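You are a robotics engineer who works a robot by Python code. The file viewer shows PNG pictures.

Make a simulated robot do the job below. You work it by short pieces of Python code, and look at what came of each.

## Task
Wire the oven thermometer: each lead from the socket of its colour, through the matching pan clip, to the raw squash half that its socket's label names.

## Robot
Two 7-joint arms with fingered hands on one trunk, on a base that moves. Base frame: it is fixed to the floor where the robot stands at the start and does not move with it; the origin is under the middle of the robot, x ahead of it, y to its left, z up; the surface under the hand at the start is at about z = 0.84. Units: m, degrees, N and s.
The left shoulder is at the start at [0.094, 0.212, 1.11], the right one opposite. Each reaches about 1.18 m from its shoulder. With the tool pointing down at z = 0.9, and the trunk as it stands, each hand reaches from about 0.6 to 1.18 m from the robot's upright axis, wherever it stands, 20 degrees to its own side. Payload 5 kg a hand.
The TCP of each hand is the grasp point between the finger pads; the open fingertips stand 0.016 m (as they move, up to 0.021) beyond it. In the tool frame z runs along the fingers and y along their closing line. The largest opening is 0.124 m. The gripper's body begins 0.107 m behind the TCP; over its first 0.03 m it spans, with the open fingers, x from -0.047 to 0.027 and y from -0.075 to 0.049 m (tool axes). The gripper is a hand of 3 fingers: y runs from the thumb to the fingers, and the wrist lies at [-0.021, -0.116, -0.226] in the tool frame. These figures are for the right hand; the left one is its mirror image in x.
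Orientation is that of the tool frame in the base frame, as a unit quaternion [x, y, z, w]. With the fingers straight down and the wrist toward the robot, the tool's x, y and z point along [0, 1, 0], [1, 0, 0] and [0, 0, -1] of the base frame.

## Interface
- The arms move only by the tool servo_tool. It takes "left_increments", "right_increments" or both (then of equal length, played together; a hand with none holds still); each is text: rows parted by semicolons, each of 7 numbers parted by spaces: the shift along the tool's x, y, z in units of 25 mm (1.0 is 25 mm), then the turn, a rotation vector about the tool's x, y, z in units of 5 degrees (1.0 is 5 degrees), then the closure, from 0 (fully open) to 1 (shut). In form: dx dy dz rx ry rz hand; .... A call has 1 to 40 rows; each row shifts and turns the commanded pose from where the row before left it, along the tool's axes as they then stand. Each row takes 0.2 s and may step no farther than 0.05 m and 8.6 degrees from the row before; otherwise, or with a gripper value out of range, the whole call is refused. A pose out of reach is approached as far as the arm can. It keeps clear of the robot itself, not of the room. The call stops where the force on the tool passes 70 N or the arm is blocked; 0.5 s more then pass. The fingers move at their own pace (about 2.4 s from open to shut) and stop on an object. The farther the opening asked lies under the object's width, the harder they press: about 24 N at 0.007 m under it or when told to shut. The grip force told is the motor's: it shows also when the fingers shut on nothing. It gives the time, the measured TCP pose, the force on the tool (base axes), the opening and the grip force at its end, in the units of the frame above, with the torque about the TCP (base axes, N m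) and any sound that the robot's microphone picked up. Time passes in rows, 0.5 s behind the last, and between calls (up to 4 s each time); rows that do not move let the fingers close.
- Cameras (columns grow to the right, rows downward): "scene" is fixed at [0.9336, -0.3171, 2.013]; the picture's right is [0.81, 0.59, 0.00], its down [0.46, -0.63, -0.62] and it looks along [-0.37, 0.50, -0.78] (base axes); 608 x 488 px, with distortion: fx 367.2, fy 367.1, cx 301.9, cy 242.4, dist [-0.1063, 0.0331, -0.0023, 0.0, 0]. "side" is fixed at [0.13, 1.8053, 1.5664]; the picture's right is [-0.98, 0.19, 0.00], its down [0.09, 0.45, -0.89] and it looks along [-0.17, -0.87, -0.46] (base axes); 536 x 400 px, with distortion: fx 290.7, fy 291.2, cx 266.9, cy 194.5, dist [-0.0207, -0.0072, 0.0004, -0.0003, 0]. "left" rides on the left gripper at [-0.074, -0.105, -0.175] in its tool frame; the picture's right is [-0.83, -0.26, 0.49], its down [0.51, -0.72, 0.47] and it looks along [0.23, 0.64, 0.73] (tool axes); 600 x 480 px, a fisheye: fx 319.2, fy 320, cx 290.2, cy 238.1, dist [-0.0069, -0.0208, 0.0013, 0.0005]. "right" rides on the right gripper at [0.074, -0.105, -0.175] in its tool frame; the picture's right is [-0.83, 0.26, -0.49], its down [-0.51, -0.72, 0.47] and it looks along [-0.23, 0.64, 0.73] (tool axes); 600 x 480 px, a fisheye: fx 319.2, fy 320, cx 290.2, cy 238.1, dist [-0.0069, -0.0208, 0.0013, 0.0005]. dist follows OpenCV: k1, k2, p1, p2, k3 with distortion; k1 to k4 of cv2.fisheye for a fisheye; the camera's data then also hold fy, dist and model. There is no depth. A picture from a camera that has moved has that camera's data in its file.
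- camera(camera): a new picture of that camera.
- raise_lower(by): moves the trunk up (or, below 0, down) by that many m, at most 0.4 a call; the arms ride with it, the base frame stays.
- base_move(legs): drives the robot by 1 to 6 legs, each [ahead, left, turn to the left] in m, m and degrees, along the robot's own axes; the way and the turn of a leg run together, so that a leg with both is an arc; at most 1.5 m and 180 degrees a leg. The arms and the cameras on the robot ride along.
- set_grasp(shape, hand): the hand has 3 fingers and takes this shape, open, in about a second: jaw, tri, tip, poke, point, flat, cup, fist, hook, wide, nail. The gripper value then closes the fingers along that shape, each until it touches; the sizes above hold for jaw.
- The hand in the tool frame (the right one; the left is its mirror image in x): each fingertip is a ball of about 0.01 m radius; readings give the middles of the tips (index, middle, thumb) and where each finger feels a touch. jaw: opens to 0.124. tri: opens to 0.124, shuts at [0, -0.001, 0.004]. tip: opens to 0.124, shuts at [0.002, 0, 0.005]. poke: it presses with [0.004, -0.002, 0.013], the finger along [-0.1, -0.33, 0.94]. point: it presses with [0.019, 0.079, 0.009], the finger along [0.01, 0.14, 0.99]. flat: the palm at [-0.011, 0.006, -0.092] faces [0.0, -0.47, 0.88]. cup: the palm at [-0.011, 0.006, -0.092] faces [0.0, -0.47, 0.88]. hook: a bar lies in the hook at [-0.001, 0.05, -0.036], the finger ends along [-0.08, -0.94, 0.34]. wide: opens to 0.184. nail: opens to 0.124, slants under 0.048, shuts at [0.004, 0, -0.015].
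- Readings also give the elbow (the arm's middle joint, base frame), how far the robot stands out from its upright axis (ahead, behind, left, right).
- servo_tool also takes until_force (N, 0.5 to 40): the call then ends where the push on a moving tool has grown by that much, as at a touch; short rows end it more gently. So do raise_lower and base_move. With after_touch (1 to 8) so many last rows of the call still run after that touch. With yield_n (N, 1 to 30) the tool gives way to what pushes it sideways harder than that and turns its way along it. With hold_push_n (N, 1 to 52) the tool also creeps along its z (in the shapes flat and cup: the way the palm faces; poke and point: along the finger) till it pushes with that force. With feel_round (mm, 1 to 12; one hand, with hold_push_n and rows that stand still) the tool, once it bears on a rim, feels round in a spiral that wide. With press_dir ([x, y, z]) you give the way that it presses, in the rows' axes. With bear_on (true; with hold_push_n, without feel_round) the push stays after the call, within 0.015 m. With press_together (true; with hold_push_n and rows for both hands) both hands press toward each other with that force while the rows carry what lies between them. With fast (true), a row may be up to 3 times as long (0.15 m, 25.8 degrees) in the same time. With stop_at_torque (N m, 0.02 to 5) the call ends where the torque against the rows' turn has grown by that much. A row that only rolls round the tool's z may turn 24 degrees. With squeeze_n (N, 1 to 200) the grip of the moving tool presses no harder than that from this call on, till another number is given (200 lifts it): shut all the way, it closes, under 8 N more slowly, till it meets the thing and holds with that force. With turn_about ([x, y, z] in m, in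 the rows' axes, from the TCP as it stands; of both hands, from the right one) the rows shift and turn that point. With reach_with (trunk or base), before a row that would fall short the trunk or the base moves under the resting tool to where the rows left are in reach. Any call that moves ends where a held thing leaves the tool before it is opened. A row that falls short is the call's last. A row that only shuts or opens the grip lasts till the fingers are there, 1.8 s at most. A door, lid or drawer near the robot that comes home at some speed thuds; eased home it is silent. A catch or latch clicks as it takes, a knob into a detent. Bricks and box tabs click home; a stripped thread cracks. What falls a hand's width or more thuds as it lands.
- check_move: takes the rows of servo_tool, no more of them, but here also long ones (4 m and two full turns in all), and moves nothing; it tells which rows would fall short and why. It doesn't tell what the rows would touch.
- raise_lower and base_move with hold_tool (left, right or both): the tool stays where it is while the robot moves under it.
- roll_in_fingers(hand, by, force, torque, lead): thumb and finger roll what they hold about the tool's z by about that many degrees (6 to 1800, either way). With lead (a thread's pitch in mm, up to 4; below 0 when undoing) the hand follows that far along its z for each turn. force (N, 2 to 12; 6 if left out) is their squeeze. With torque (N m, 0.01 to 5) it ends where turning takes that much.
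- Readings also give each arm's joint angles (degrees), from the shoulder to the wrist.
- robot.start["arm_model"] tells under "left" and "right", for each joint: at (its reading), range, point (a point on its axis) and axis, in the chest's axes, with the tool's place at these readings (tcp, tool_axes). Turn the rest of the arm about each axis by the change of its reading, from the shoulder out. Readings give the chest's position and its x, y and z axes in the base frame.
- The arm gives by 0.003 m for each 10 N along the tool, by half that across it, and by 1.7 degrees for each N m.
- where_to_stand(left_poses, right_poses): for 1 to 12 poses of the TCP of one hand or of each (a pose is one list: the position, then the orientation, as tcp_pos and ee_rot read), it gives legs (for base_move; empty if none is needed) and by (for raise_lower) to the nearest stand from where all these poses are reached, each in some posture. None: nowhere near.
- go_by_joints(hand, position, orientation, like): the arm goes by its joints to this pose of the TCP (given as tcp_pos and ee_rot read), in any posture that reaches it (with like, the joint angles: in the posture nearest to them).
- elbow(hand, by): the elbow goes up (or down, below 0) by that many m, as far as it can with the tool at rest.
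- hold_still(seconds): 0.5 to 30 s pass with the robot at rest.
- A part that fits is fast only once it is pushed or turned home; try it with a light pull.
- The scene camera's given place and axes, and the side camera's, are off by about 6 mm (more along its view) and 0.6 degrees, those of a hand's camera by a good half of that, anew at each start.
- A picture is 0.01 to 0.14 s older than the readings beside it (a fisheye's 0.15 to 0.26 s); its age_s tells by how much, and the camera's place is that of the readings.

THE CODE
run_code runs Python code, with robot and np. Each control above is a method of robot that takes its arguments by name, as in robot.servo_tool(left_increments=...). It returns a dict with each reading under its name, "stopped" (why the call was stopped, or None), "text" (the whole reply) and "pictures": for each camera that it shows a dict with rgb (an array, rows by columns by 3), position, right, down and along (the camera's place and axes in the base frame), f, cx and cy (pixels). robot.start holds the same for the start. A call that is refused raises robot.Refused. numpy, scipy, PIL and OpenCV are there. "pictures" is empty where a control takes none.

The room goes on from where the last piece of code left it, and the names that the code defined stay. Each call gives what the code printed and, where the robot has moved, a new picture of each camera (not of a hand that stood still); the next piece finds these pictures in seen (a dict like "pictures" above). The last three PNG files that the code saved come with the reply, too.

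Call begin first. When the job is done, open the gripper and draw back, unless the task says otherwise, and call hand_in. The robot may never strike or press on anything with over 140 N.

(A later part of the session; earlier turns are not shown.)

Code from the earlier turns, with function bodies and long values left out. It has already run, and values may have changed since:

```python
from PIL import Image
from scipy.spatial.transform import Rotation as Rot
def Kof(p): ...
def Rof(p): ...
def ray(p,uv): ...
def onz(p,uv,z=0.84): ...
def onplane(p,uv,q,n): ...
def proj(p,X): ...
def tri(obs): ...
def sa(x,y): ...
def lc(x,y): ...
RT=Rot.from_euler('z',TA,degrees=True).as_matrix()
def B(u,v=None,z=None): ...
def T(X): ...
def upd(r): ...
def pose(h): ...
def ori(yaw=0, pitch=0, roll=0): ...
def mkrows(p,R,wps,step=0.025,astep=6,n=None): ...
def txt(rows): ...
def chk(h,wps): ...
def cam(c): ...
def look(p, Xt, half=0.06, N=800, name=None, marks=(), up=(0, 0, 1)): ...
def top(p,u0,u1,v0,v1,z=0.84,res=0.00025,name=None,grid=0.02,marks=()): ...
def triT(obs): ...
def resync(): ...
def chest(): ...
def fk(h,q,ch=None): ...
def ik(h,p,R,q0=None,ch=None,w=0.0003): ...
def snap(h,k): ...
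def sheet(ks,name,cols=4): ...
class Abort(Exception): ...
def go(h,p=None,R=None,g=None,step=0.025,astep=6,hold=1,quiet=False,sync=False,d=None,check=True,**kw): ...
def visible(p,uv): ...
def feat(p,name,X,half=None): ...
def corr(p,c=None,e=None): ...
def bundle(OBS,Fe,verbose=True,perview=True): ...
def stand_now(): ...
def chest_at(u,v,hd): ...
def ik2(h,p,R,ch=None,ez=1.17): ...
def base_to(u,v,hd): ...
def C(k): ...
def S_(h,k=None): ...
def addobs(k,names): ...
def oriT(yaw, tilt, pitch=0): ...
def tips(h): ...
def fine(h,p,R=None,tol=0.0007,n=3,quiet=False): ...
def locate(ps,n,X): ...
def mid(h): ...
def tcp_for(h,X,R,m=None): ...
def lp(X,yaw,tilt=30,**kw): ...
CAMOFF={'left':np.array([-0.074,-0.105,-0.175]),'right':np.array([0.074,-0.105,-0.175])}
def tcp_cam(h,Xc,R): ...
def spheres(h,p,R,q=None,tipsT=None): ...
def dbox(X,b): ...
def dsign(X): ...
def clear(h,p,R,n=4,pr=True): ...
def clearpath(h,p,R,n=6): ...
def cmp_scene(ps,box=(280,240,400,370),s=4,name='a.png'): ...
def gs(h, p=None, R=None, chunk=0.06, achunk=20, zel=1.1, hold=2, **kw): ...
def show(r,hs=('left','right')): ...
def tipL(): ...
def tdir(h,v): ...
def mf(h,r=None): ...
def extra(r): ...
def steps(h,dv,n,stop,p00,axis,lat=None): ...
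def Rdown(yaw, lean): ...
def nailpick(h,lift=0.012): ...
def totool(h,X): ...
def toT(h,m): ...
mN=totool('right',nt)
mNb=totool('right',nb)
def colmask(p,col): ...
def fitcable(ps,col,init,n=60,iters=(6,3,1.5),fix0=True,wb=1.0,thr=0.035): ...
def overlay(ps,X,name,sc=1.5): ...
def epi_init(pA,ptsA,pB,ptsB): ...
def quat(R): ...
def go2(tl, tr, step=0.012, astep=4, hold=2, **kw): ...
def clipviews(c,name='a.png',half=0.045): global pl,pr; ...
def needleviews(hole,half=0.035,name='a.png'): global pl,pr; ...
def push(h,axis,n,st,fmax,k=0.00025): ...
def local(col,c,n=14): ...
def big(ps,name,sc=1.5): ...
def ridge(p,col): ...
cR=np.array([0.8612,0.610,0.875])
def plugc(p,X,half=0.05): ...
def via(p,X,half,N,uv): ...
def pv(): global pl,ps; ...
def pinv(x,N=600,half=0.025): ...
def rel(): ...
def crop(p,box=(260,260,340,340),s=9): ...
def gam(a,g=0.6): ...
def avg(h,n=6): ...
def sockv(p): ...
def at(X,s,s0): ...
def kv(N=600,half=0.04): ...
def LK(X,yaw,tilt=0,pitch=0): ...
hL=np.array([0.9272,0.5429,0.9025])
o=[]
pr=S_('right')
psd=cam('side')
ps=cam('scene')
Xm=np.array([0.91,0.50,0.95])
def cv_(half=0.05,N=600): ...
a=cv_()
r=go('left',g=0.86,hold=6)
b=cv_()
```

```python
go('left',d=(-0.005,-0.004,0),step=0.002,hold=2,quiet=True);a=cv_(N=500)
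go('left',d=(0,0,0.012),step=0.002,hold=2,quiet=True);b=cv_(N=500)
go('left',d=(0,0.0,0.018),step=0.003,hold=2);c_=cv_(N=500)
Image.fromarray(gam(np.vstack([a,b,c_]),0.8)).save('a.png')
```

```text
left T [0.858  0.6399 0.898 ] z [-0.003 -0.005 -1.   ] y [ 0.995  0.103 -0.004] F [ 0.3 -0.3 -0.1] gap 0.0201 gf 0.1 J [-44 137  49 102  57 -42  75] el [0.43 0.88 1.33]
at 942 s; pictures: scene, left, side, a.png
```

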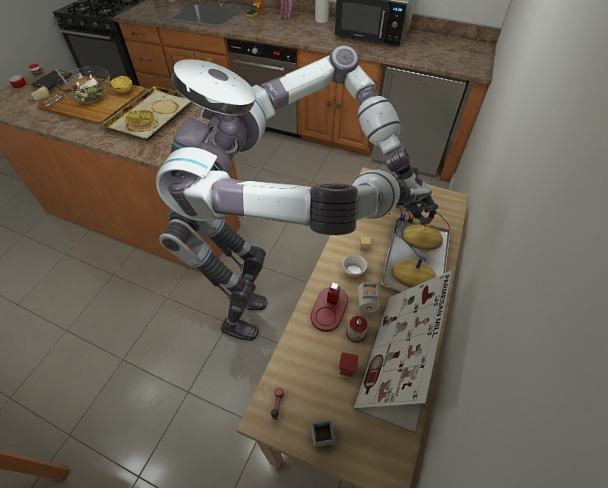

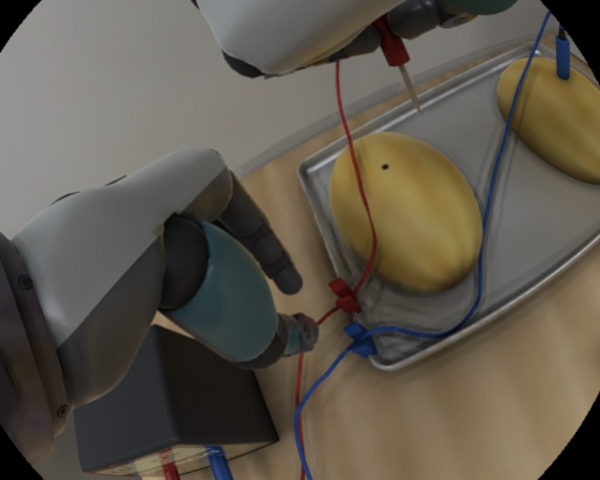

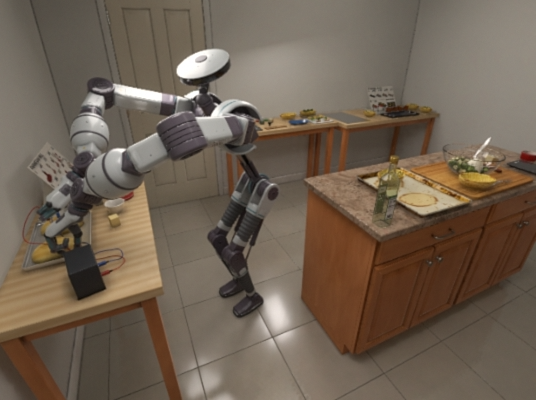

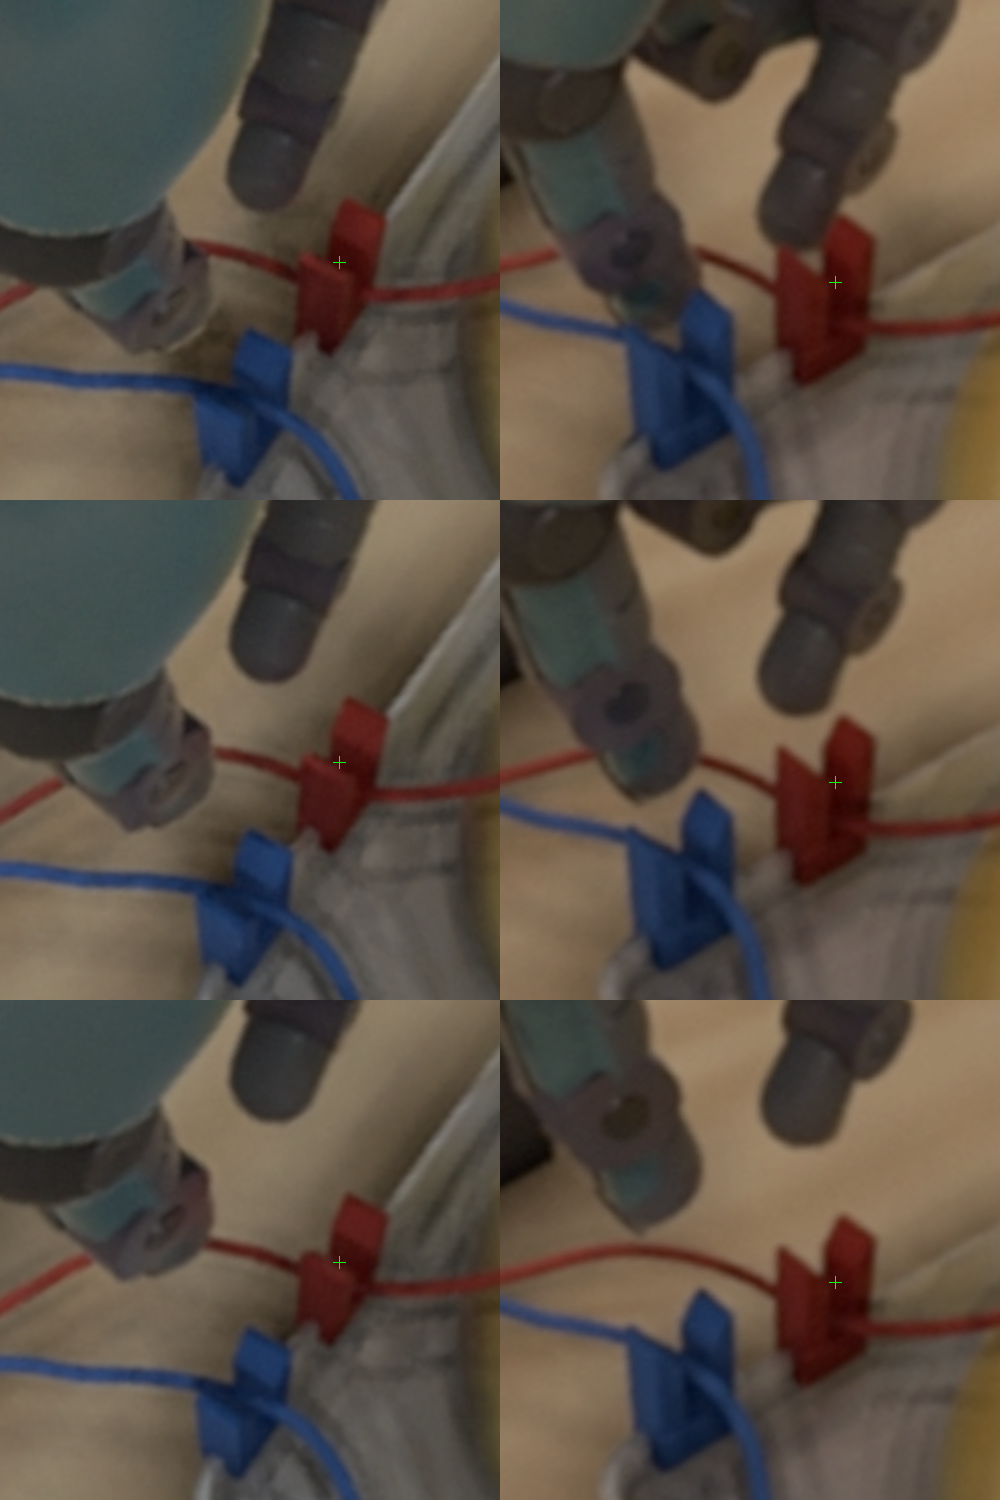

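```python
go('left',d=(0,0.01,0.05),step=0.008,hold=1,quiet=True)
go('left',(0.85,0.70,1.03),oriT(-10,0),step=0.012,hold=1)
for p,R in [((0.95,0.69,1.0),oriT(-65,0,25)),((0.93,0.70,1.0),oriT(-55,0,30)),((0.96,0.68,0.99),oriT(-70,10,30))]:
    clear('left',np.array(p),R);print('cam',np.array(p)+T(R@CAMOFF['left']));chk('left',[((0.90,0.72,1.05),oriT(-40,0,10)),(p,R)])
```

```text
left T [0.8483 0.6983 1.0293] z [-0.002 -0.001 -1.   ] y [ 0.985 -0.174 -0.001] F [-0.2 -0.9  1.4] gap 0.0201 gf 0.0 J [-33 129  50 100  87 -38  31] el [0.35 0.92 1.38] 
left [0.95 0.69 1.  ] J [-66 137  83  58 155 -60 -83] ik 0.000 [('other', 0.079, 'hand2'), ('therm', 0.085, 'hand4'), ('wall', 0.103, 'hand3'), ('sqL', 0.125, 'hand0')]
cam [0.8115 0.812  1.1142]
every row is in reach
left fingertips at the last pose, as now bent (base frame): [[0.772, 0.879, 1.005], [0.754, 0.925, 1.051], [0.751, 0.908, 0.989]]
left [0.93 0.7  1.  ] J [-66 129  81  71 160 -45 -82] ik 0.000 [('therm', 0.063, 'hand4'), ('other', 0.084, 'hand2'), ('wall', 0.124, 'hand3'), ('sqL', 0.134, 'hand0')]
cam [0.767  0.8037 1.0991]
every row is in reach
left fingertips at the last pose, as now bent (base frame): [[0.752, 0.886, 1.007], [0.724, 0.931, 1.049], [0.728, 0.91, 0.988]]
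left [0.96 0.68 0.99] J [-47 145  35  62  30  56  59] ik 0.000 [('other', 0.074, 'hand2'), ('therm', 0.083, 'hand4'), ('wall', 0.103, 'hand3'), ('sqL', 0.112, 'hand0')]
cam [0.8046 0.8051 1.0756]
every row is in reach
left fingertips at the last pose, as now bent (base frame): [[0.783, 0.871, 0.996], [0.757, 0.917, 1.04], [0.765, 0.901, 0.978]]
at 946 s; pictures: scene, left, side
```

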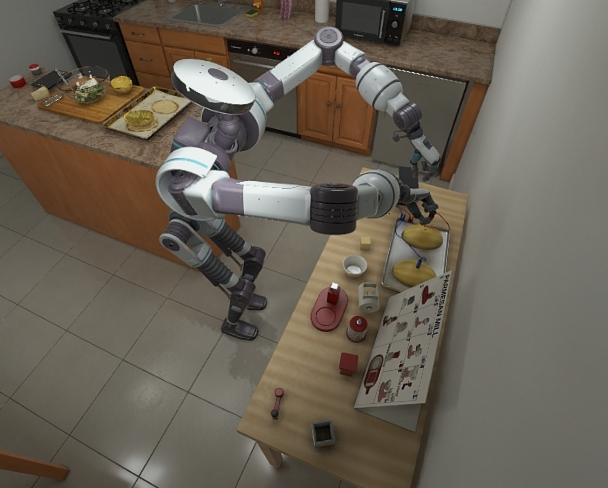

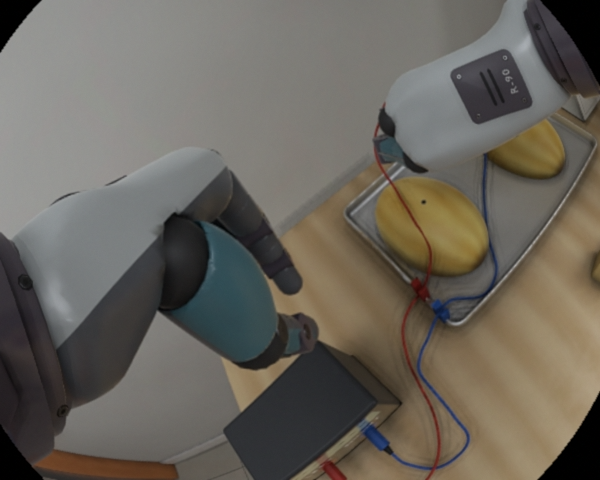

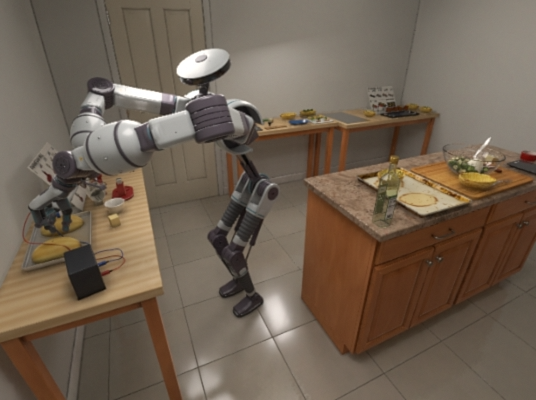

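```python
Rv=oriT(-66,0,38);pv_=np.array((0.955,0.69,0.995));clear('left',pv_,Rv);print(pv_+T(Rv@CAMOFF['left']))
go('left',(0.90,0.73,1.05),oriT(-42,0,15),step=0.012,hold=0,quiet=True)
go('left',pv_,Rv,step=0.012,hold=2)
RN=oriT(80,-60)
p=tcp_for('right',hL+[0,-0.008,0.028],RN,mN);clear('right',p,RN)
gs('right',p,RN,step=0.005,astep=3,zel=1.15,hold=3)
qq=needleviews(hL,half=0.05)
```

```text
left [0.955 0.69  0.995] J [-66 137  81  58 164 -59 -90] ik 0.009 [('therm', 0.081, 'hand4'), ('other', 0.087, 'hand2'), ('wall', 0.103, 'hand3'), ('sqL', 0.125, 'hand0')]
[0.8099 0.8339 1.0683]
Traceback (most recent call last):
  File "code155", line 3, in <module>
    go('left',pv_,Rv,step=0.012,hold=2)
    ~~^^^^^^^^^^^^^^^^^^^^^^^^^^^^^^^^^
  File "code12", line 12, in go
    if 'every row is in reach' not in c['text']: raise Abort(c['text'])
                                                 ^^^^^^^^^^^^^^^^^^^^^^
Abort: left hand would fall short: row 4, 5 (row 4: joint 1, 5 at its end (1 is at the shoulder); short by 0.004 m and 2.0 degrees; another posture of the arm reaches the last pose; with reach_with the robot looks for a place from which the rows are in reach)
left fingertips at the last pose, as now bent (base frame): [[0.774, 0.879, 1.003], [0.752, 0.932, 1.038], [0.756, 0.905, 0.98]]
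at 948 s; pictures: scene, left, side
```

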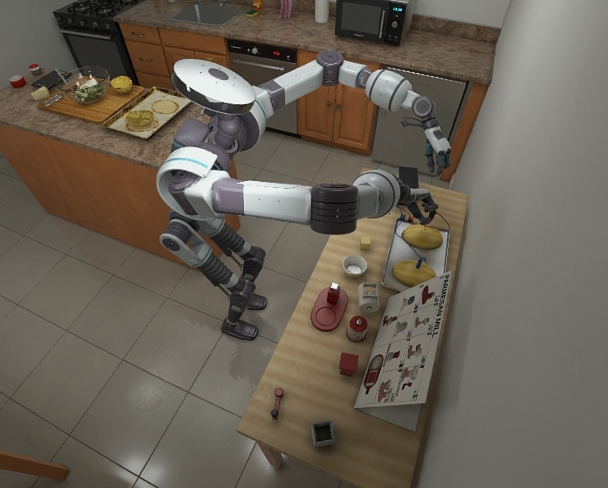

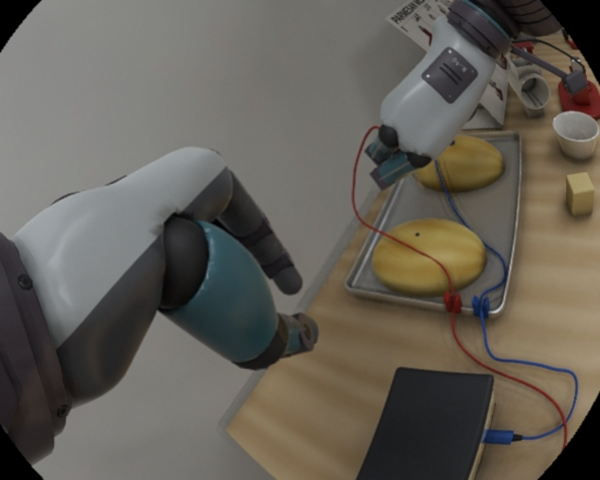

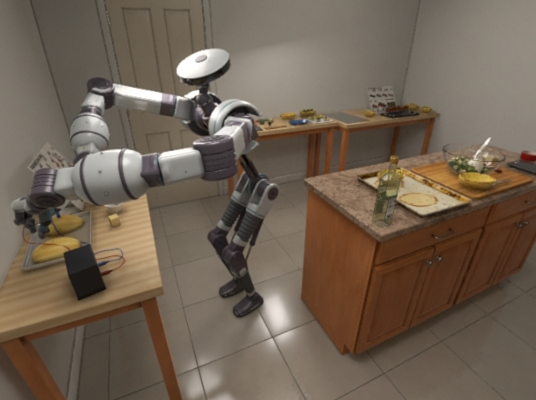

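```python
Rv=oriT(-58,0,30);pv_=np.array((0.94,0.72,0.985));clear('left',pv_,Rv);print(pv_+T(Rv@CAMOFF['left']))
go('left',pv_,Rv,step=0.012,hold=2)
RN=oriT(80,-60)
p=tcp_for('right',hL+[0,-0.008,0.028],RN,mN);clear('right',p,RN)
gs('right',p,RN,step=0.005,astep=3,zel=1.15,hold=3)
qq=needleviews(hL,half=0.05)
```

```text
left [0.94  0.72  0.985] J [-66 132  79  63 164 -52 -88] ik 0.001 [('therm', 0.066, 'hand4'), ('other', 0.106, 'hand2'), ('wall', 0.114, 'hand3'), ('table', 0.121, 'hand1')]
[0.7827 0.8321 1.0841]
left T [0.9367 0.7177 0.9866] z [ 0.267 -0.428 -0.864] y [ 0.459 -0.731  0.504] F [-0.1 -0.  -0. ] gap 0.0201 gf 0.0 J [-68 132  82  63 163 -52 -87] el [0.41 0.91 1.21] 
right [0.941 0.539 0.983] J [ 132   16 -126   99   15  -48   43] ik 0.000 [('sqL', 0.068, 'hand0'), ('other', 0.082, 'hand6'), ('blueprobe', 0.099, 'hand4'), ('clips', 0.105, 'hand2')]
right T [0.9385 0.5411 0.9846] z [ 0.854 -0.145 -0.499] y [ 0.168  0.986 -0.001] F [ 0.1  0.2 -0.2] gap 0.0041 gf 11.0 J [ 132   16 -125   99   15  -48   42] el [0.68 0.09 1.34] [[0.0042, 0.004, -0.0098], None, [0.0046, -0.0087, -0.0104]]
at 952 s; pictures: scene, right, left, side, a.png
```

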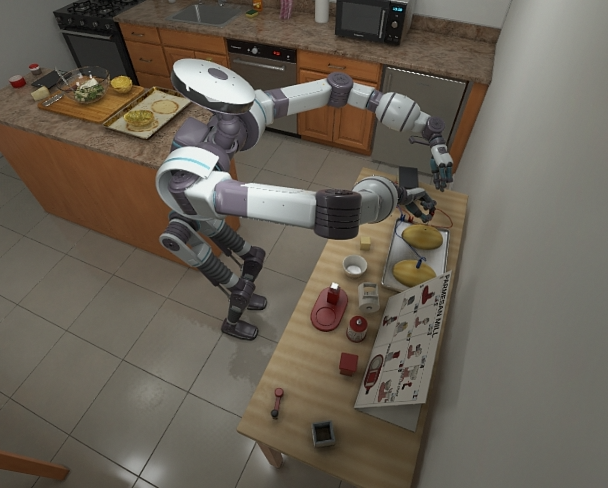

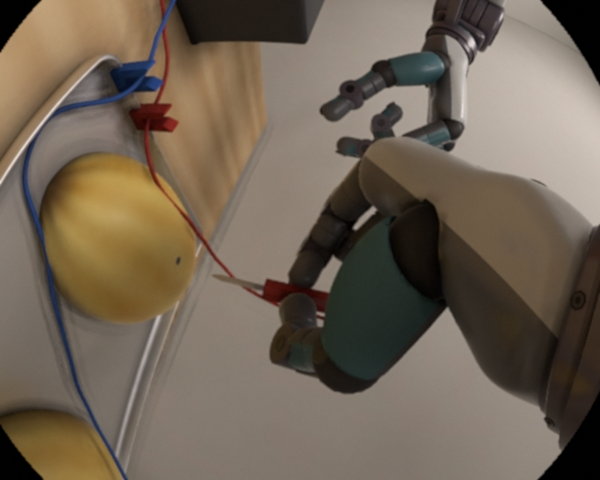

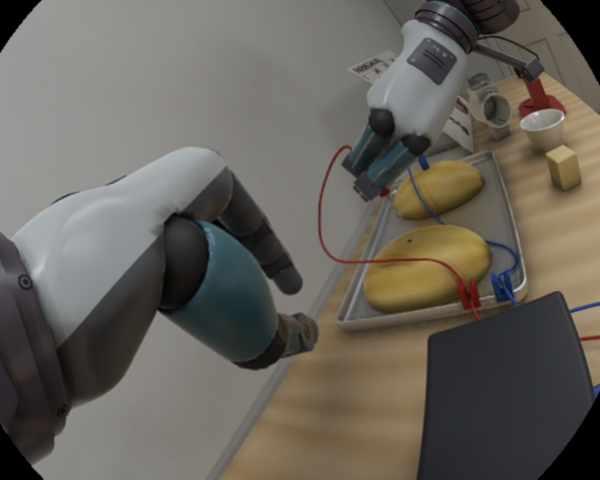

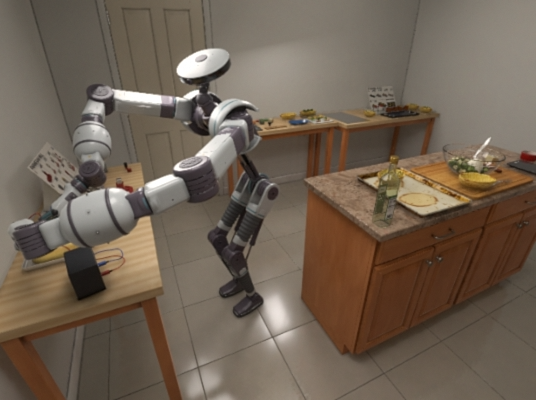

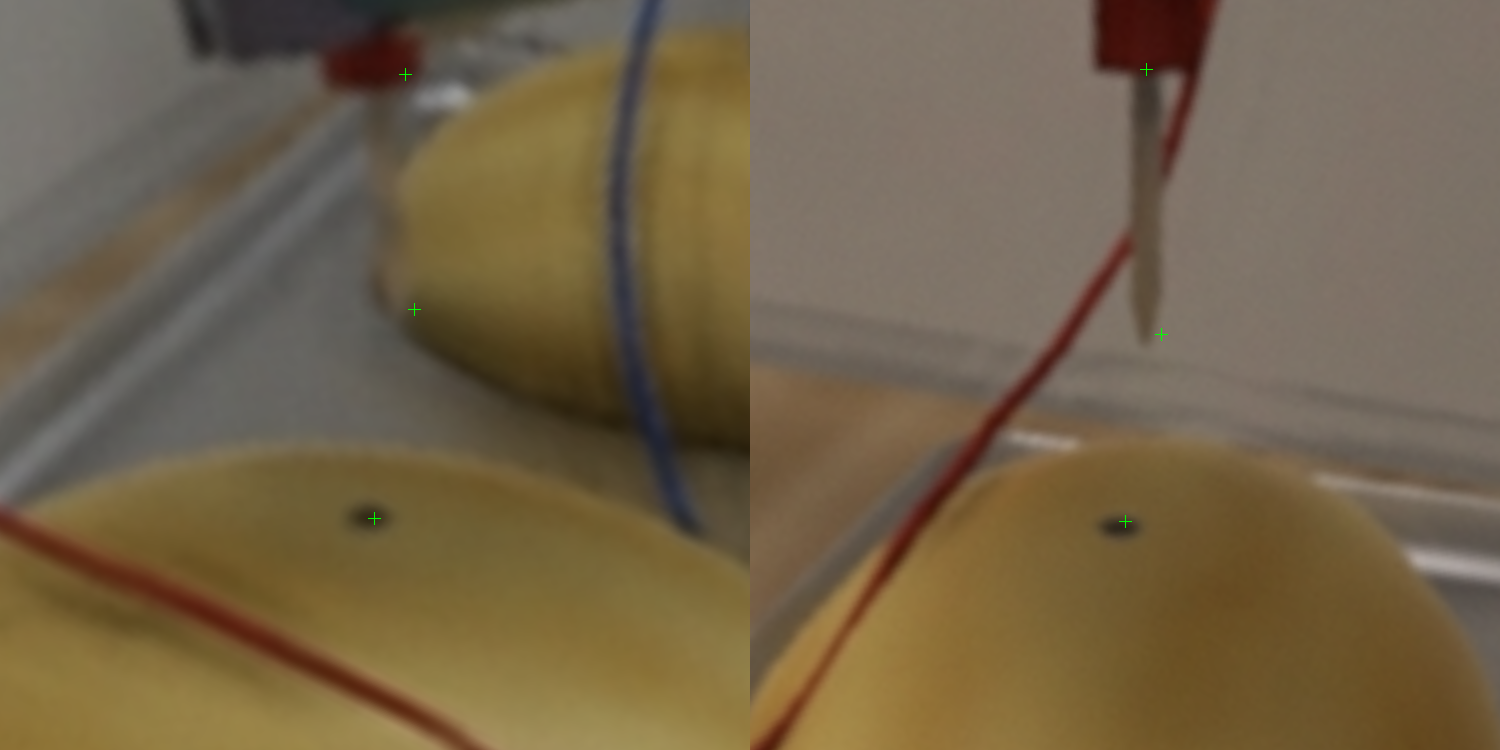

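```python
def tq(qq,a,b): return triT([(qq[0],a),(qq[1],b)])
nb=tq(qq,(375,78),(396,70));nt=tq(qq,(385,318),(395,345));hh=tq(qq,(370,517),(369,527));print(nb,nt,hh)
d=nt[0]-nb[0];print(np.linalg.norm(d),d/np.linalg.norm(d))
mN0,mNb0=mN.copy(),mNb.copy()
mN=totool('right',nt[0]);mNb=totool('right',nb[0]);print(mN,mNb)
hM=hh[0]
dn=d/np.linalg.norm(d);rv=np.cross(dn,[0,0,-1]);print(np.degrees(rv))
RN=Rot.from_rotvec(RT@rv*0.7).as_matrix()@pose('right')[1]
p=tcp_for('right',hM+[0,0,0.006],RN,mN);clear('right',p,RN)
gs('right',p,RN,step=0.004,astep=2,zel=1.15,hold=3,until_force=3);fine('right',p,RN)
qq=needleviews(hL,half=0.03)
```

```text
(array([0.9283, 0.5404, 0.9654]), [0.0001, 0.0001]) (array([0.927 , 0.5395, 0.9303]), [0.001, 0.001]) (array([0.9273, 0.5434, 0.9021]), [0.0007, 0.0007])
0.035077489943283524 [-0.0383 -0.0273 -0.9989]
[ 0.0526 -0.0035  0.0174] [ 0.0216 -0.0023  0.001 ]
[ 1.5632 -2.1943  0.    ]
right [0.937 0.544 0.963] J [ 129   16 -125   99   10  -50   44] ik 0.000 [('sqL', 0.047, 'hand1'), ('other', 0.084, 'hand6'), ('clips', 0.085, 'hand2'), ('pan', 0.086, 'hand1')]
right T [0.937  0.5477 0.9622] z [ 0.87  -0.133 -0.474] y [0.161 0.987 0.018] F [-0.1 -0.2 -0.1] gap 0.0047 gf 10.6 J [ 131   15 -126   99   11  -50   45] el [0.68 0.09 1.32] [[0.0041, 0.0038, -0.0107], None, [0.0034, -0.0094, -0.0109]]
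right T [0.937  0.5432 0.9625] z [ 0.865 -0.137 -0.482] y [0.167 0.986 0.019] F [ 0.1 -0.2 -0.9] gap 0.0047 gf 10.8 J [ 131   16 -126   99   12  -50   44] el [0.68 0.09 1.32] [[0.0039, 0.0042, -0.0113], None, [0.0037, -0.0088, -0.0109]]
at 957 s; pictures: scene, right, side, a.png
```

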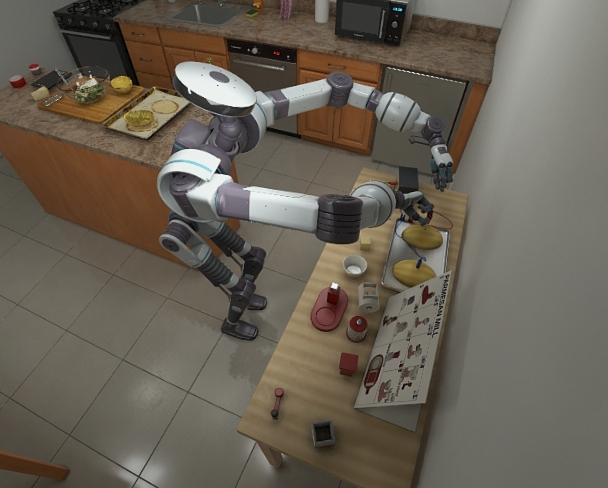

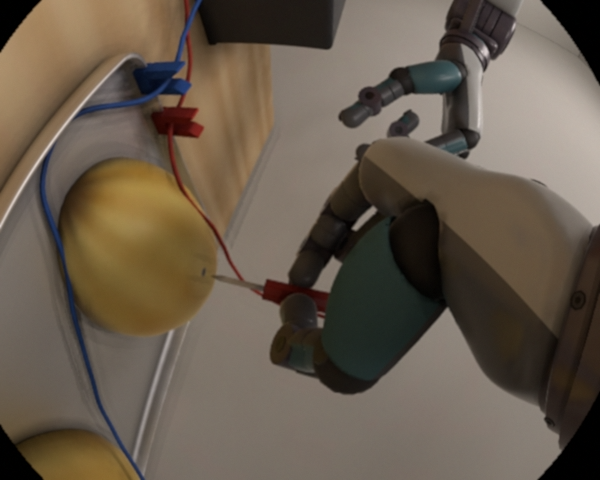

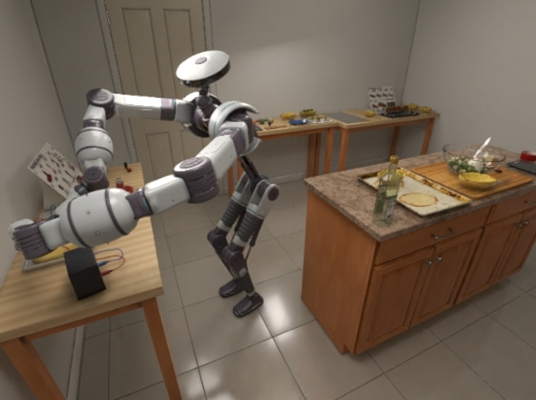

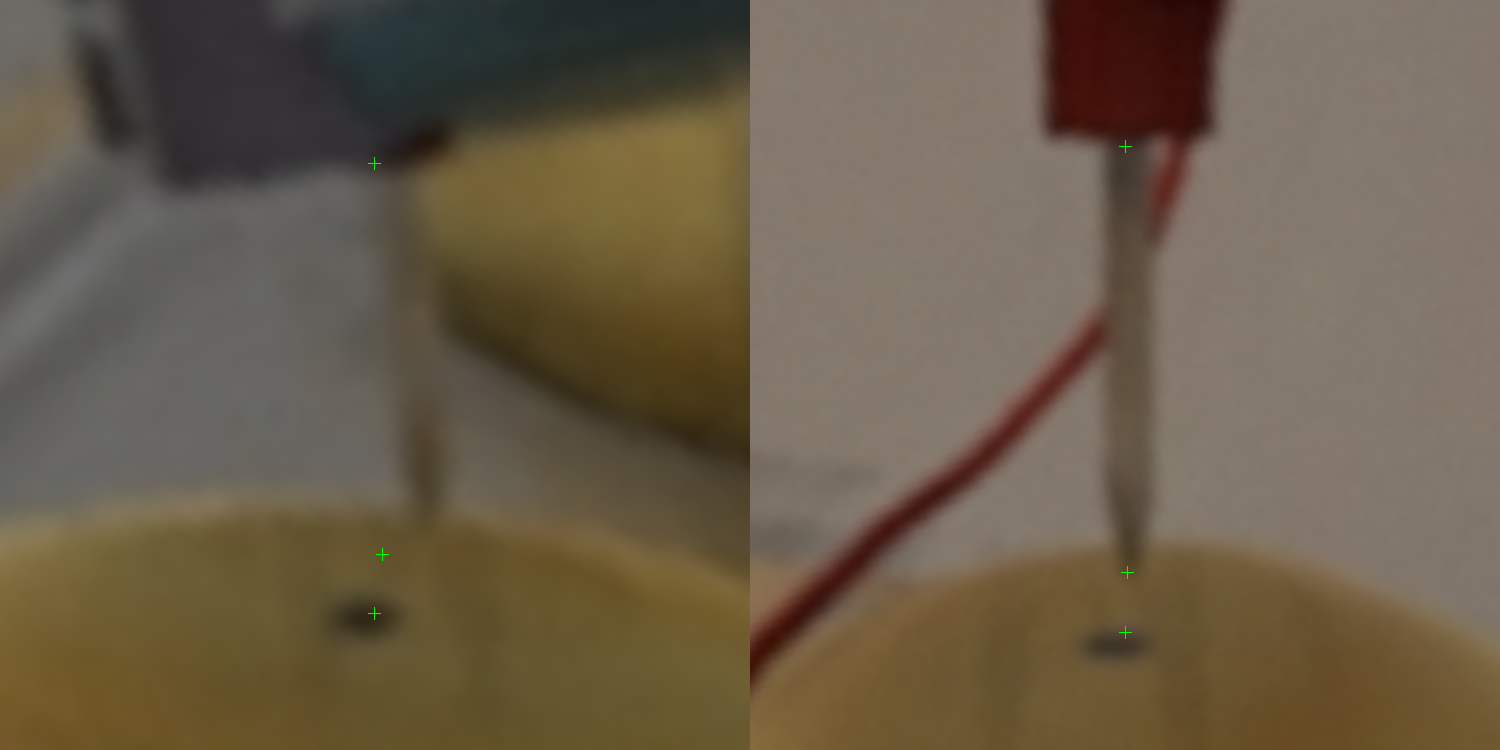

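```python
nb=tq(qq,(393,155),(380,135));nt=tq(qq,(431,548),(380,577));hh=tq(qq,(365,618),(366,645));print(nb,nt,hh)
d=nt[0]-nb[0];dn=d/np.linalg.norm(d);print(np.linalg.norm(d),dn)
mN=totool('right',nt[0]);mNb=totool('right',nb[0]);print(mN,mNb)
hM=hh[0];rv=np.cross(dn,[0,0,-1]);print(np.degrees(rv))
RN=Rot.from_rotvec(RT@rv*0.8).as_matrix()@pose('right')[1]
p=tcp_for('right',hM+[0,0,0.005],RN,mN);clear('right',p,RN)
fine('right',p,RN,n=4)
qq=needleviews(hL,half=0.03)
```

```text
(array([0.926 , 0.5421, 0.9439]), [0.0003, 0.0003]) (array([0.9231, 0.5409, 0.9088]), [0.0001, 0.0001]) (array([0.9276, 0.5435, 0.9016]), [0.0006, 0.0006])
0.03523662087599312 [-0.0835 -0.0332 -0.996 ]
[ 0.0534 -0.0056  0.0141] [ 0.0214 -0.0033 -0.0004]
[ 1.9033 -4.7862  0.    ]
right [0.938 0.544 0.961] J [ 129   16 -125  100    5  -53   47] ik 0.000 [('sqL', 0.045, 'hand1'), ('cheese', 0.072, 'hand11'), ('clips', 0.083, 'hand2'), ('pan', 0.084, 'hand1')]
right T [0.9385 0.5449 0.9613] z [ 0.897 -0.126 -0.424] y [0.167 0.984 0.06 ] F [-0.1 -0.2 -0.4] gap 0.0045 gf 10.9 J [ 129   16 -125  100    5  -54   47] el [0.68 0.09 1.31] [[0.0039, 0.004, -0.0096], None, [0.0041, -0.0088, -0.0108]]
at 960 s; pictures: scene, right, side, a.png
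```

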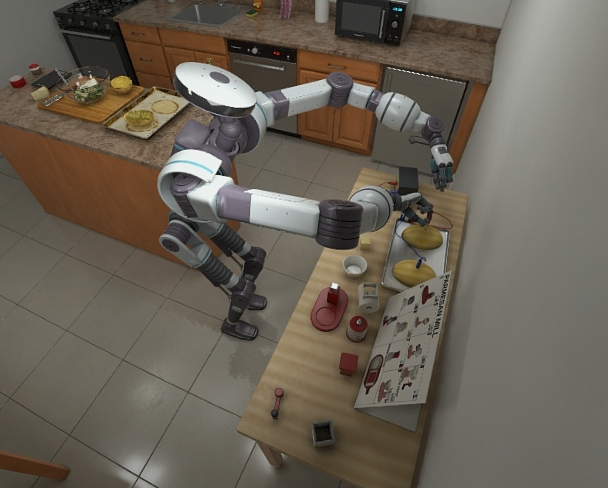

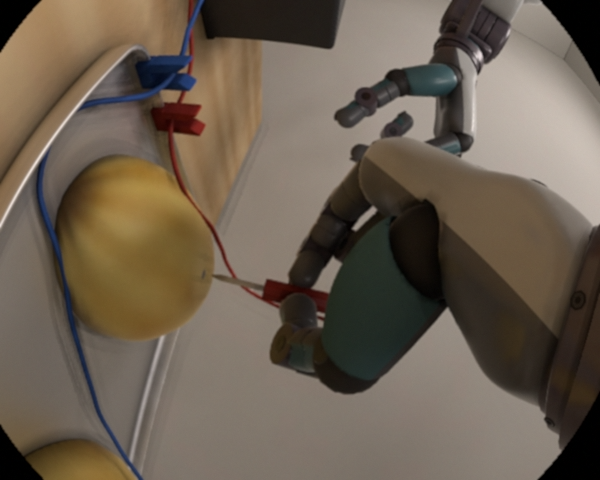

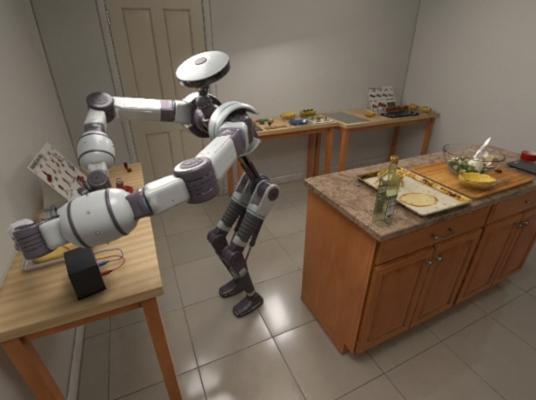

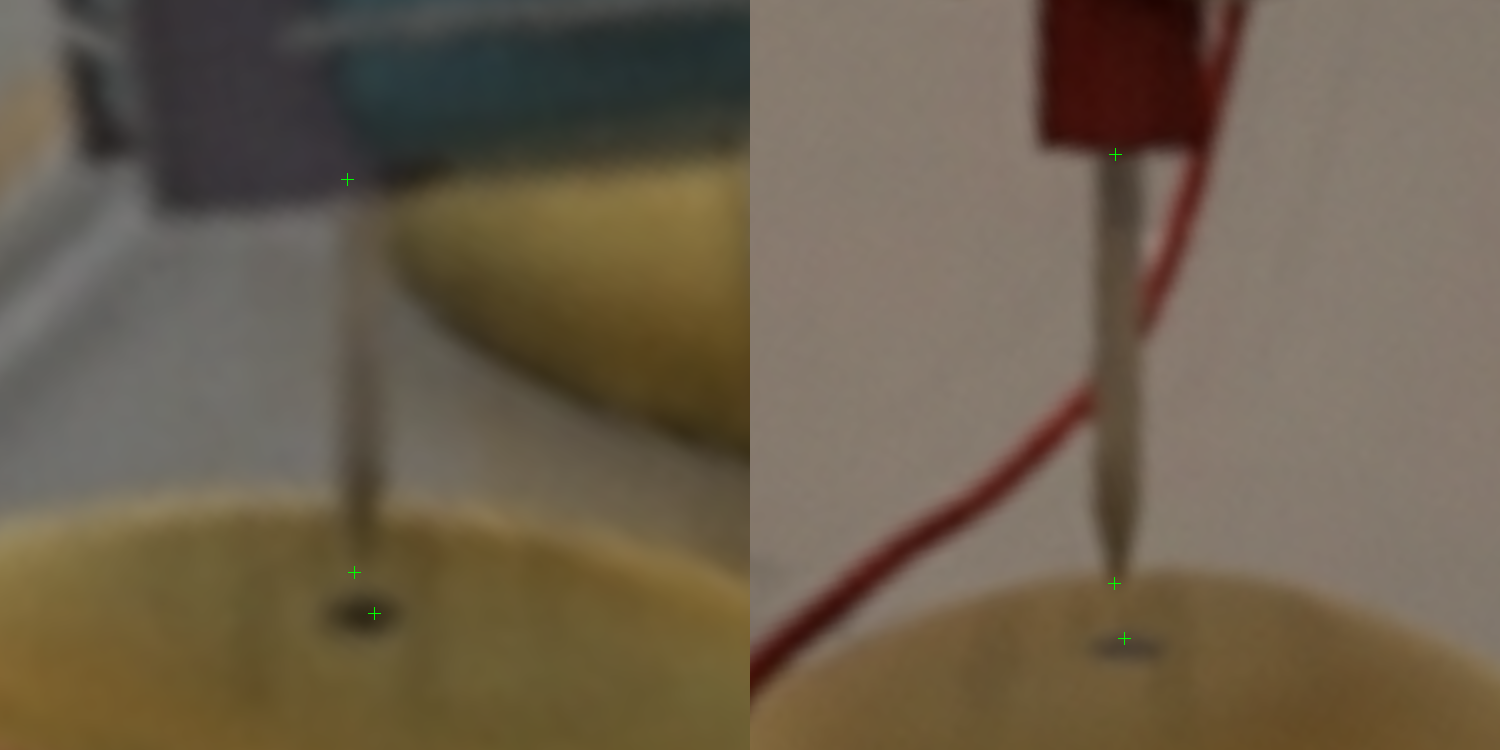

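```python
go('right',d=(-0.0003,-0.0006,-0.002),hold=3,quiet=True)
p00=T(pose('right')[0]);dn=np.array([0,0,-1.])
r=steps('right',dn*0.002,6,lambda f,r: f<-2,p00,dn,np.array([0,1.,0]))
qq=needleviews(hL,half=0.03)
```

```text
0 ax 0.0023 lat -0.0001 n 0.0009 F ax 0.3 lat 0.4 n -0.1 0.0045 {}
1 ax 0.0039 lat -0.0013 n 0.0008 F ax 0.2 lat 0.3 n -0.3 0.0045 {}
2 ax 0.0060 lat -0.0004 n 0.0016 F ax 0.0 lat -0.0 n -0.0 0.0045 {}
3 ax 0.0088 lat 0.0007 n 0.0018 F ax 0.7 lat -0.3 n 0.1 0.0045 {}
4 ax 0.0108 lat -0.0004 n 0.0012 F ax 0.1 lat -0.0 n 0.2 0.0044 {}
5 ax 0.0140 lat 0.0002 n 0.0007 F ax 0.2 lat 0.0 n 0.2 0.0044 {}
at 966 s; pictures: scene, right, side, a.png
```

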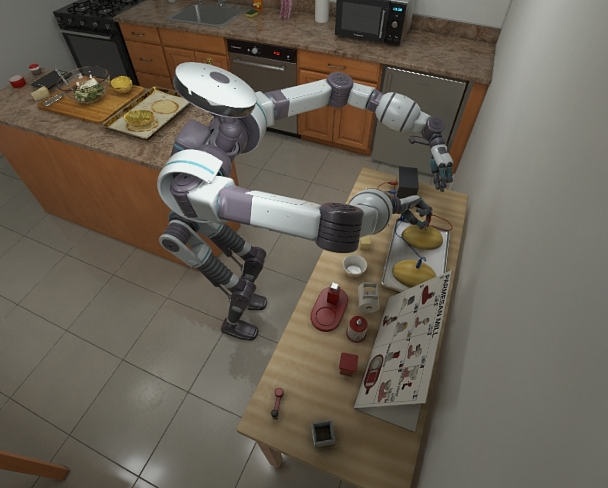

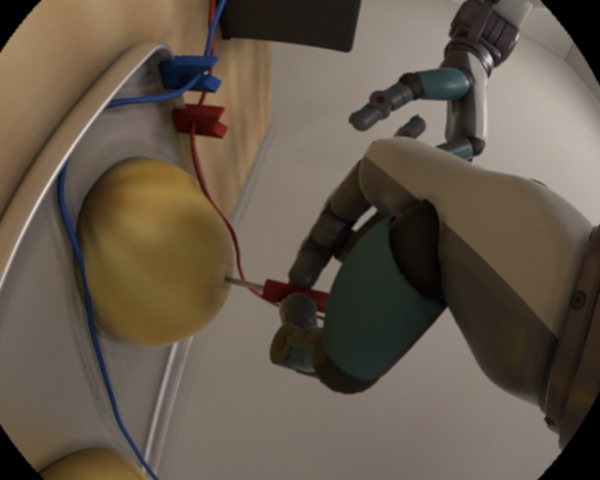

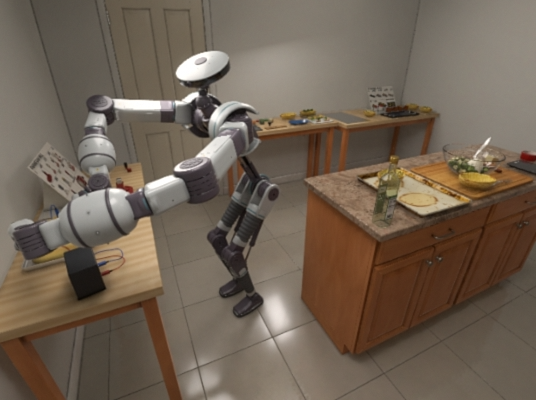

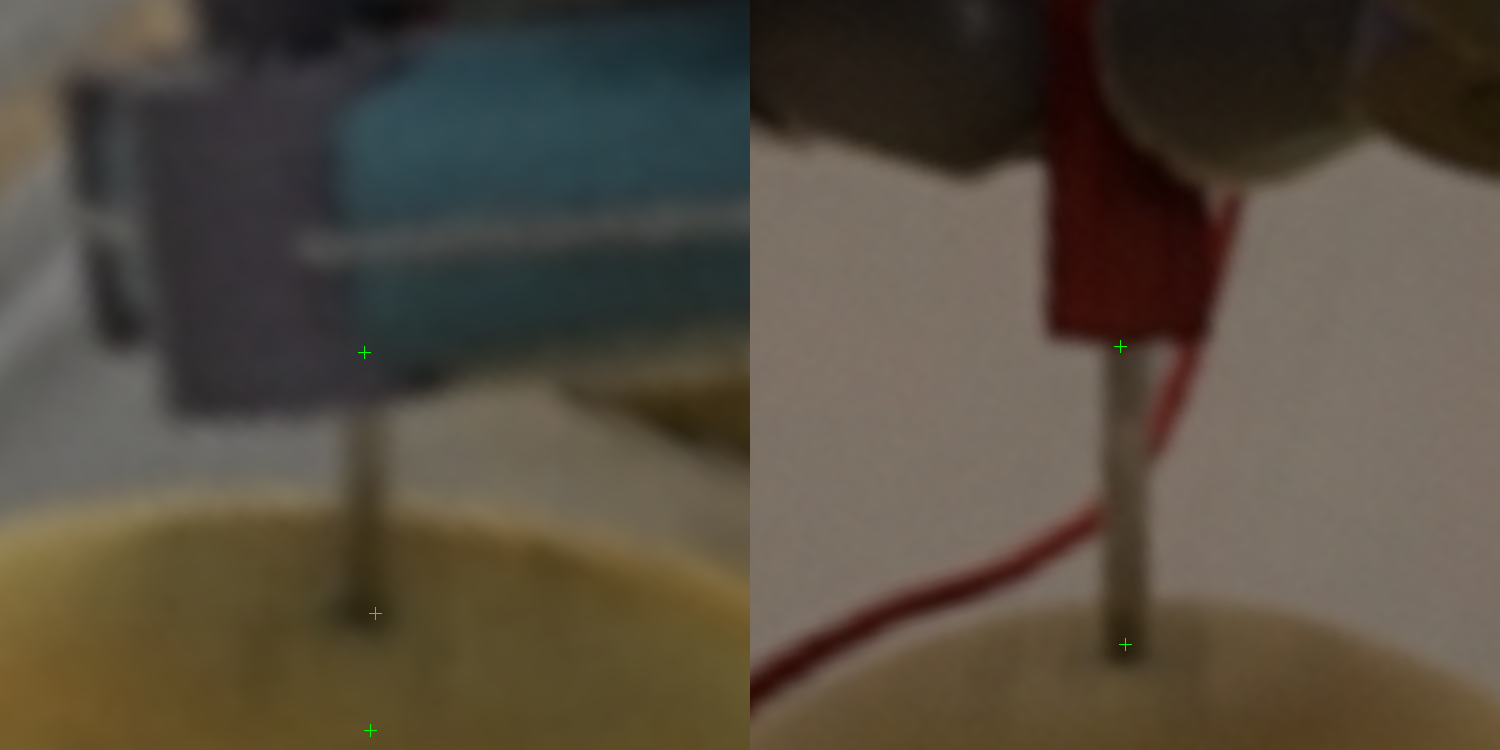

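```python
pc=T(pose('right')[0]);clear('right',pc-[0,0,0.028],pose('right')[1],n=6)
r=push('right',dn,18,0.002,13)
qq=needleviews(hL,half=0.04)
```

```text
right [0.938 0.544 0.918] J [ 125   15 -126   98    1  -54   48] ik 0.000 [('sqL', 0.002, 'hand1'), ('cheese', 0.036, 'hand11'), ('pan', 0.041, 'hand1'), ('clips', 0.043, 'hand6'), ('table', 0.06, 'hand11'), ('sqR', 0.085, 'hand5')]
0 d [ 0.0008  0.     -0.0011] F [ 0.3 -0.1 -0.1] gap 0.0044 11.1 {}
1 d [ 0.0003  0.0013 -0.003 ] F [ 0.  -0.3  1. ] gap 0.0045 10.9 {}
2 d [-0.0008  0.0009 -0.0047] F [-0.3 -0.   2. ] gap 0.0046 10.9 {}
3 d [-0.0004 -0.0009 -0.0062] F [-0.   0.3  1.6] gap 0.0045 10.2 {}
4 d [-0.001  -0.0004 -0.0087] F [-0.6  0.1  1. ] gap 0.0045 10.6 {}
5 d [ 0.0012  0.0005 -0.0105] F [-0.5  0.1  0.5] gap 0.0044 11.2 {}
6 d [ 0.001   0.0004 -0.0128] F [0.1 0.2 3. ] gap 0.0037 21.7 {}
7 d [ 0.0005 -0.001  -0.0143] F [-0.3  1.   3.4] gap 0.0029 23.7 {}
8 d [-0.0004 -0.0006 -0.0153] F [-0.   0.1  3.8] gap 0.0031 23.8 {}
9 d [-0.0005 -0.0009 -0.0173] F [-0.4  0.2  4.9] gap 0.0031 24.0 {}
10 d [-0.0003 -0.0002 -0.0199] F [-1.  -0.9  4.3] gap 0.0033 23.8 {}
11 d [-0.0001  0.0002 -0.0199] F [-1.8 -1.3  5. ] gap 0.0033 23.9 {}
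12 d [ 0.0004  0.0007 -0.0224] F [-1.1 -0.9  4.3] gap 0.0033 23.9 {}
13 d [ 0.0001  0.0002 -0.0252] F [-0.2  0.2  5.4] gap 0.0033 23.8 {}
14 d [-0.0012 -0.0008 -0.0277] F [-0.3 -0.2  4.8] gap 0.0033 23.7 {'heard': 'snap'}
at 980 s; pictures: scene, right, side, a.png
```

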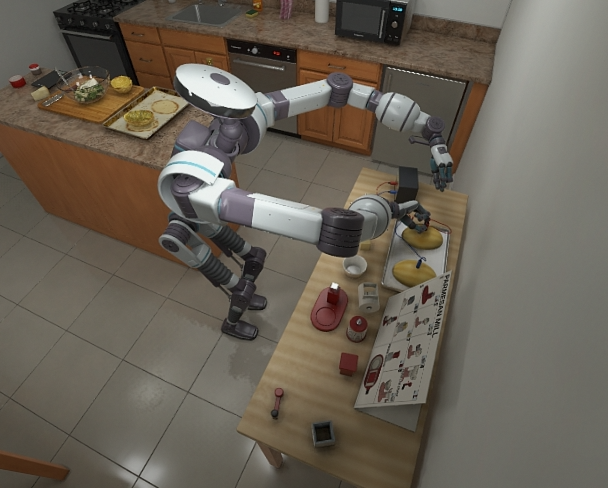

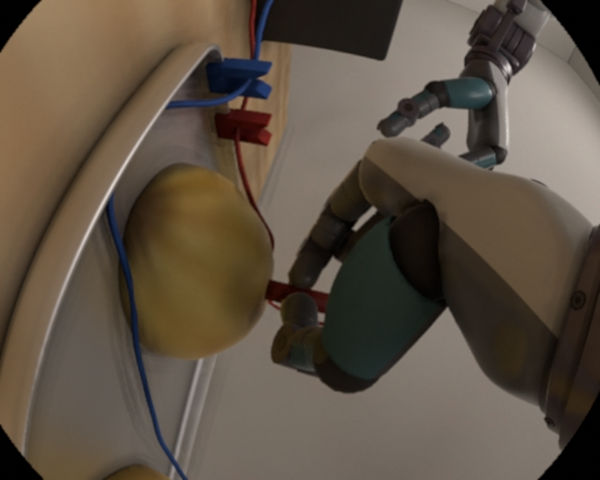

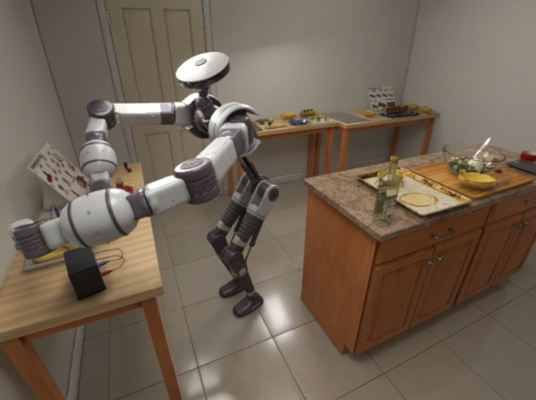

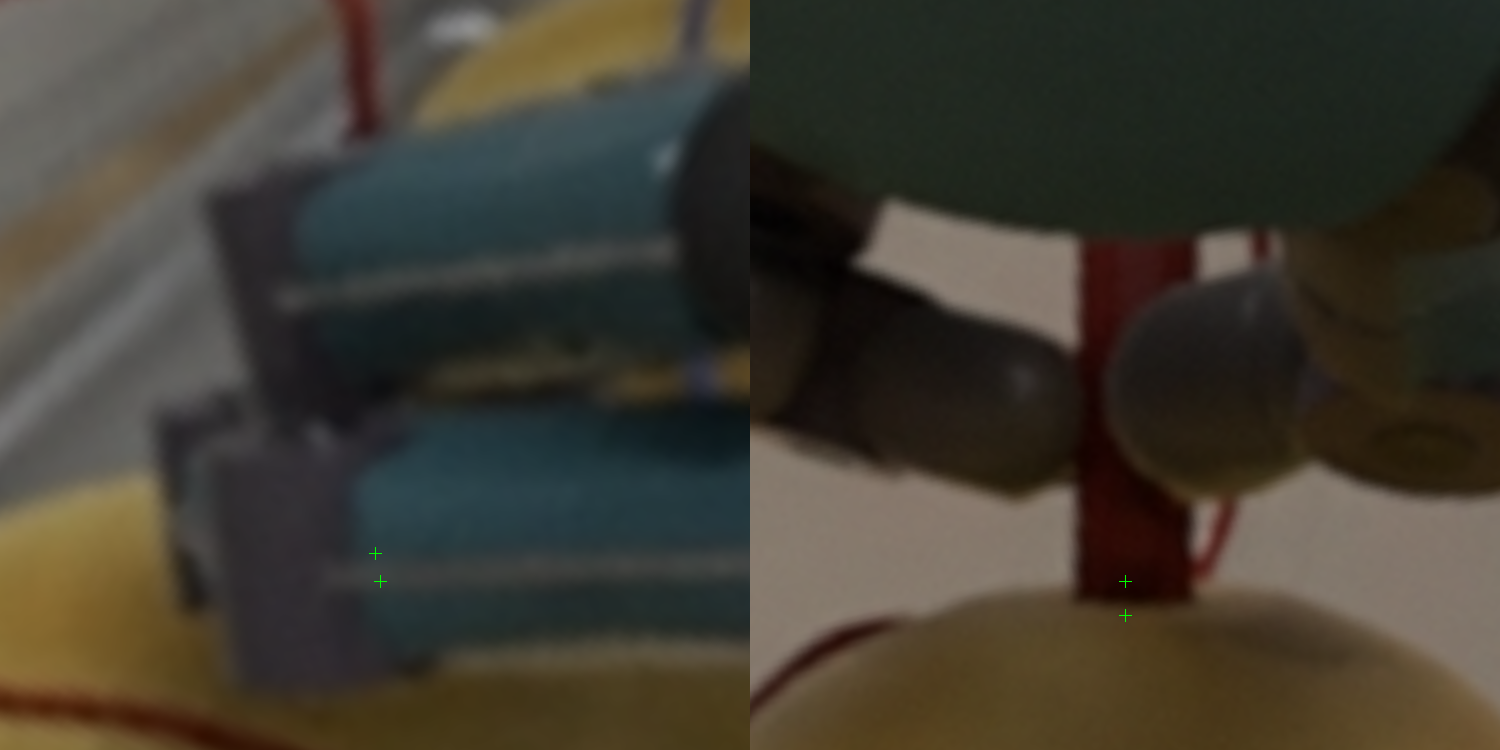

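```python
r=push('right',dn,3,0.001,8)
p00=T(pose('right')[0])
r=steps('right',-dn*0.001,10,lambda f,r: f>1.5,p00,dn,np.array([0,1.,0]))
r=steps('right',dn*0.0008,4,lambda f,r: f<0.5,p00,dn,np.array([0,1.,0]))
r=go('right',g=0.76,hold=6);print(r['right_fingertips'])
pl=S_('left');pr=S_('right');big([pl,pr],'a.png')
```

```text
0 d [-0.0001  0.     -0.0001] F [ 0.4 -0.5  7.6] gap 0.0035 24.5 {}
1 d [-0.0002  0.     -0.0001] F [ 1.1 -0.6 10.2] gap 0.0034 24.1 {}
0 ax -0.0001 lat -0.0002 n -0.0000 F ax -5.5 lat 0.9 n -0.7 0.0031 {}
1 ax -0.0002 lat -0.0003 n 0.0000 F ax -3.6 lat 0.9 n 0.2 0.0031 {}
2 ax -0.0002 lat -0.0003 n -0.0001 F ax -2.6 lat 0.3 n 0.5 0.0029 {}
3 ax -0.0003 lat -0.0003 n -0.0001 F ax -0.7 lat 0.3 n 0.4 0.0029 {}
4 ax -0.0017 lat 0.0005 n 0.0015 F ax 2.0 lat 0.1 n 0.2 0.0026 {}
0 ax -0.0017 lat 0.0005 n 0.0015 F ax 1.1 lat -0.4 n -0.6 0.0026 {}
1 ax -0.0016 lat 0.0005 n 0.0014 F ax -2.4 lat 0.1 n 0.2 0.0026 {}
right T [0.9379 0.5446 0.9179] z [ 0.896 -0.128 -0.424] y [0.168 0.984 0.059] F [-0.1  0.1  0.6] gap 0.0307 gf 0.1 J [ 126   15 -126   98    2  -54   49] el [0.69 0.09 1.27] 
[[0.0037, 0.0246, -0.0139], [-0.0129, -0.0057, -0.0568], [0.0033, -0.0255, -0.017]]
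at 991 s; pictures: scene, right, side, a.png
```

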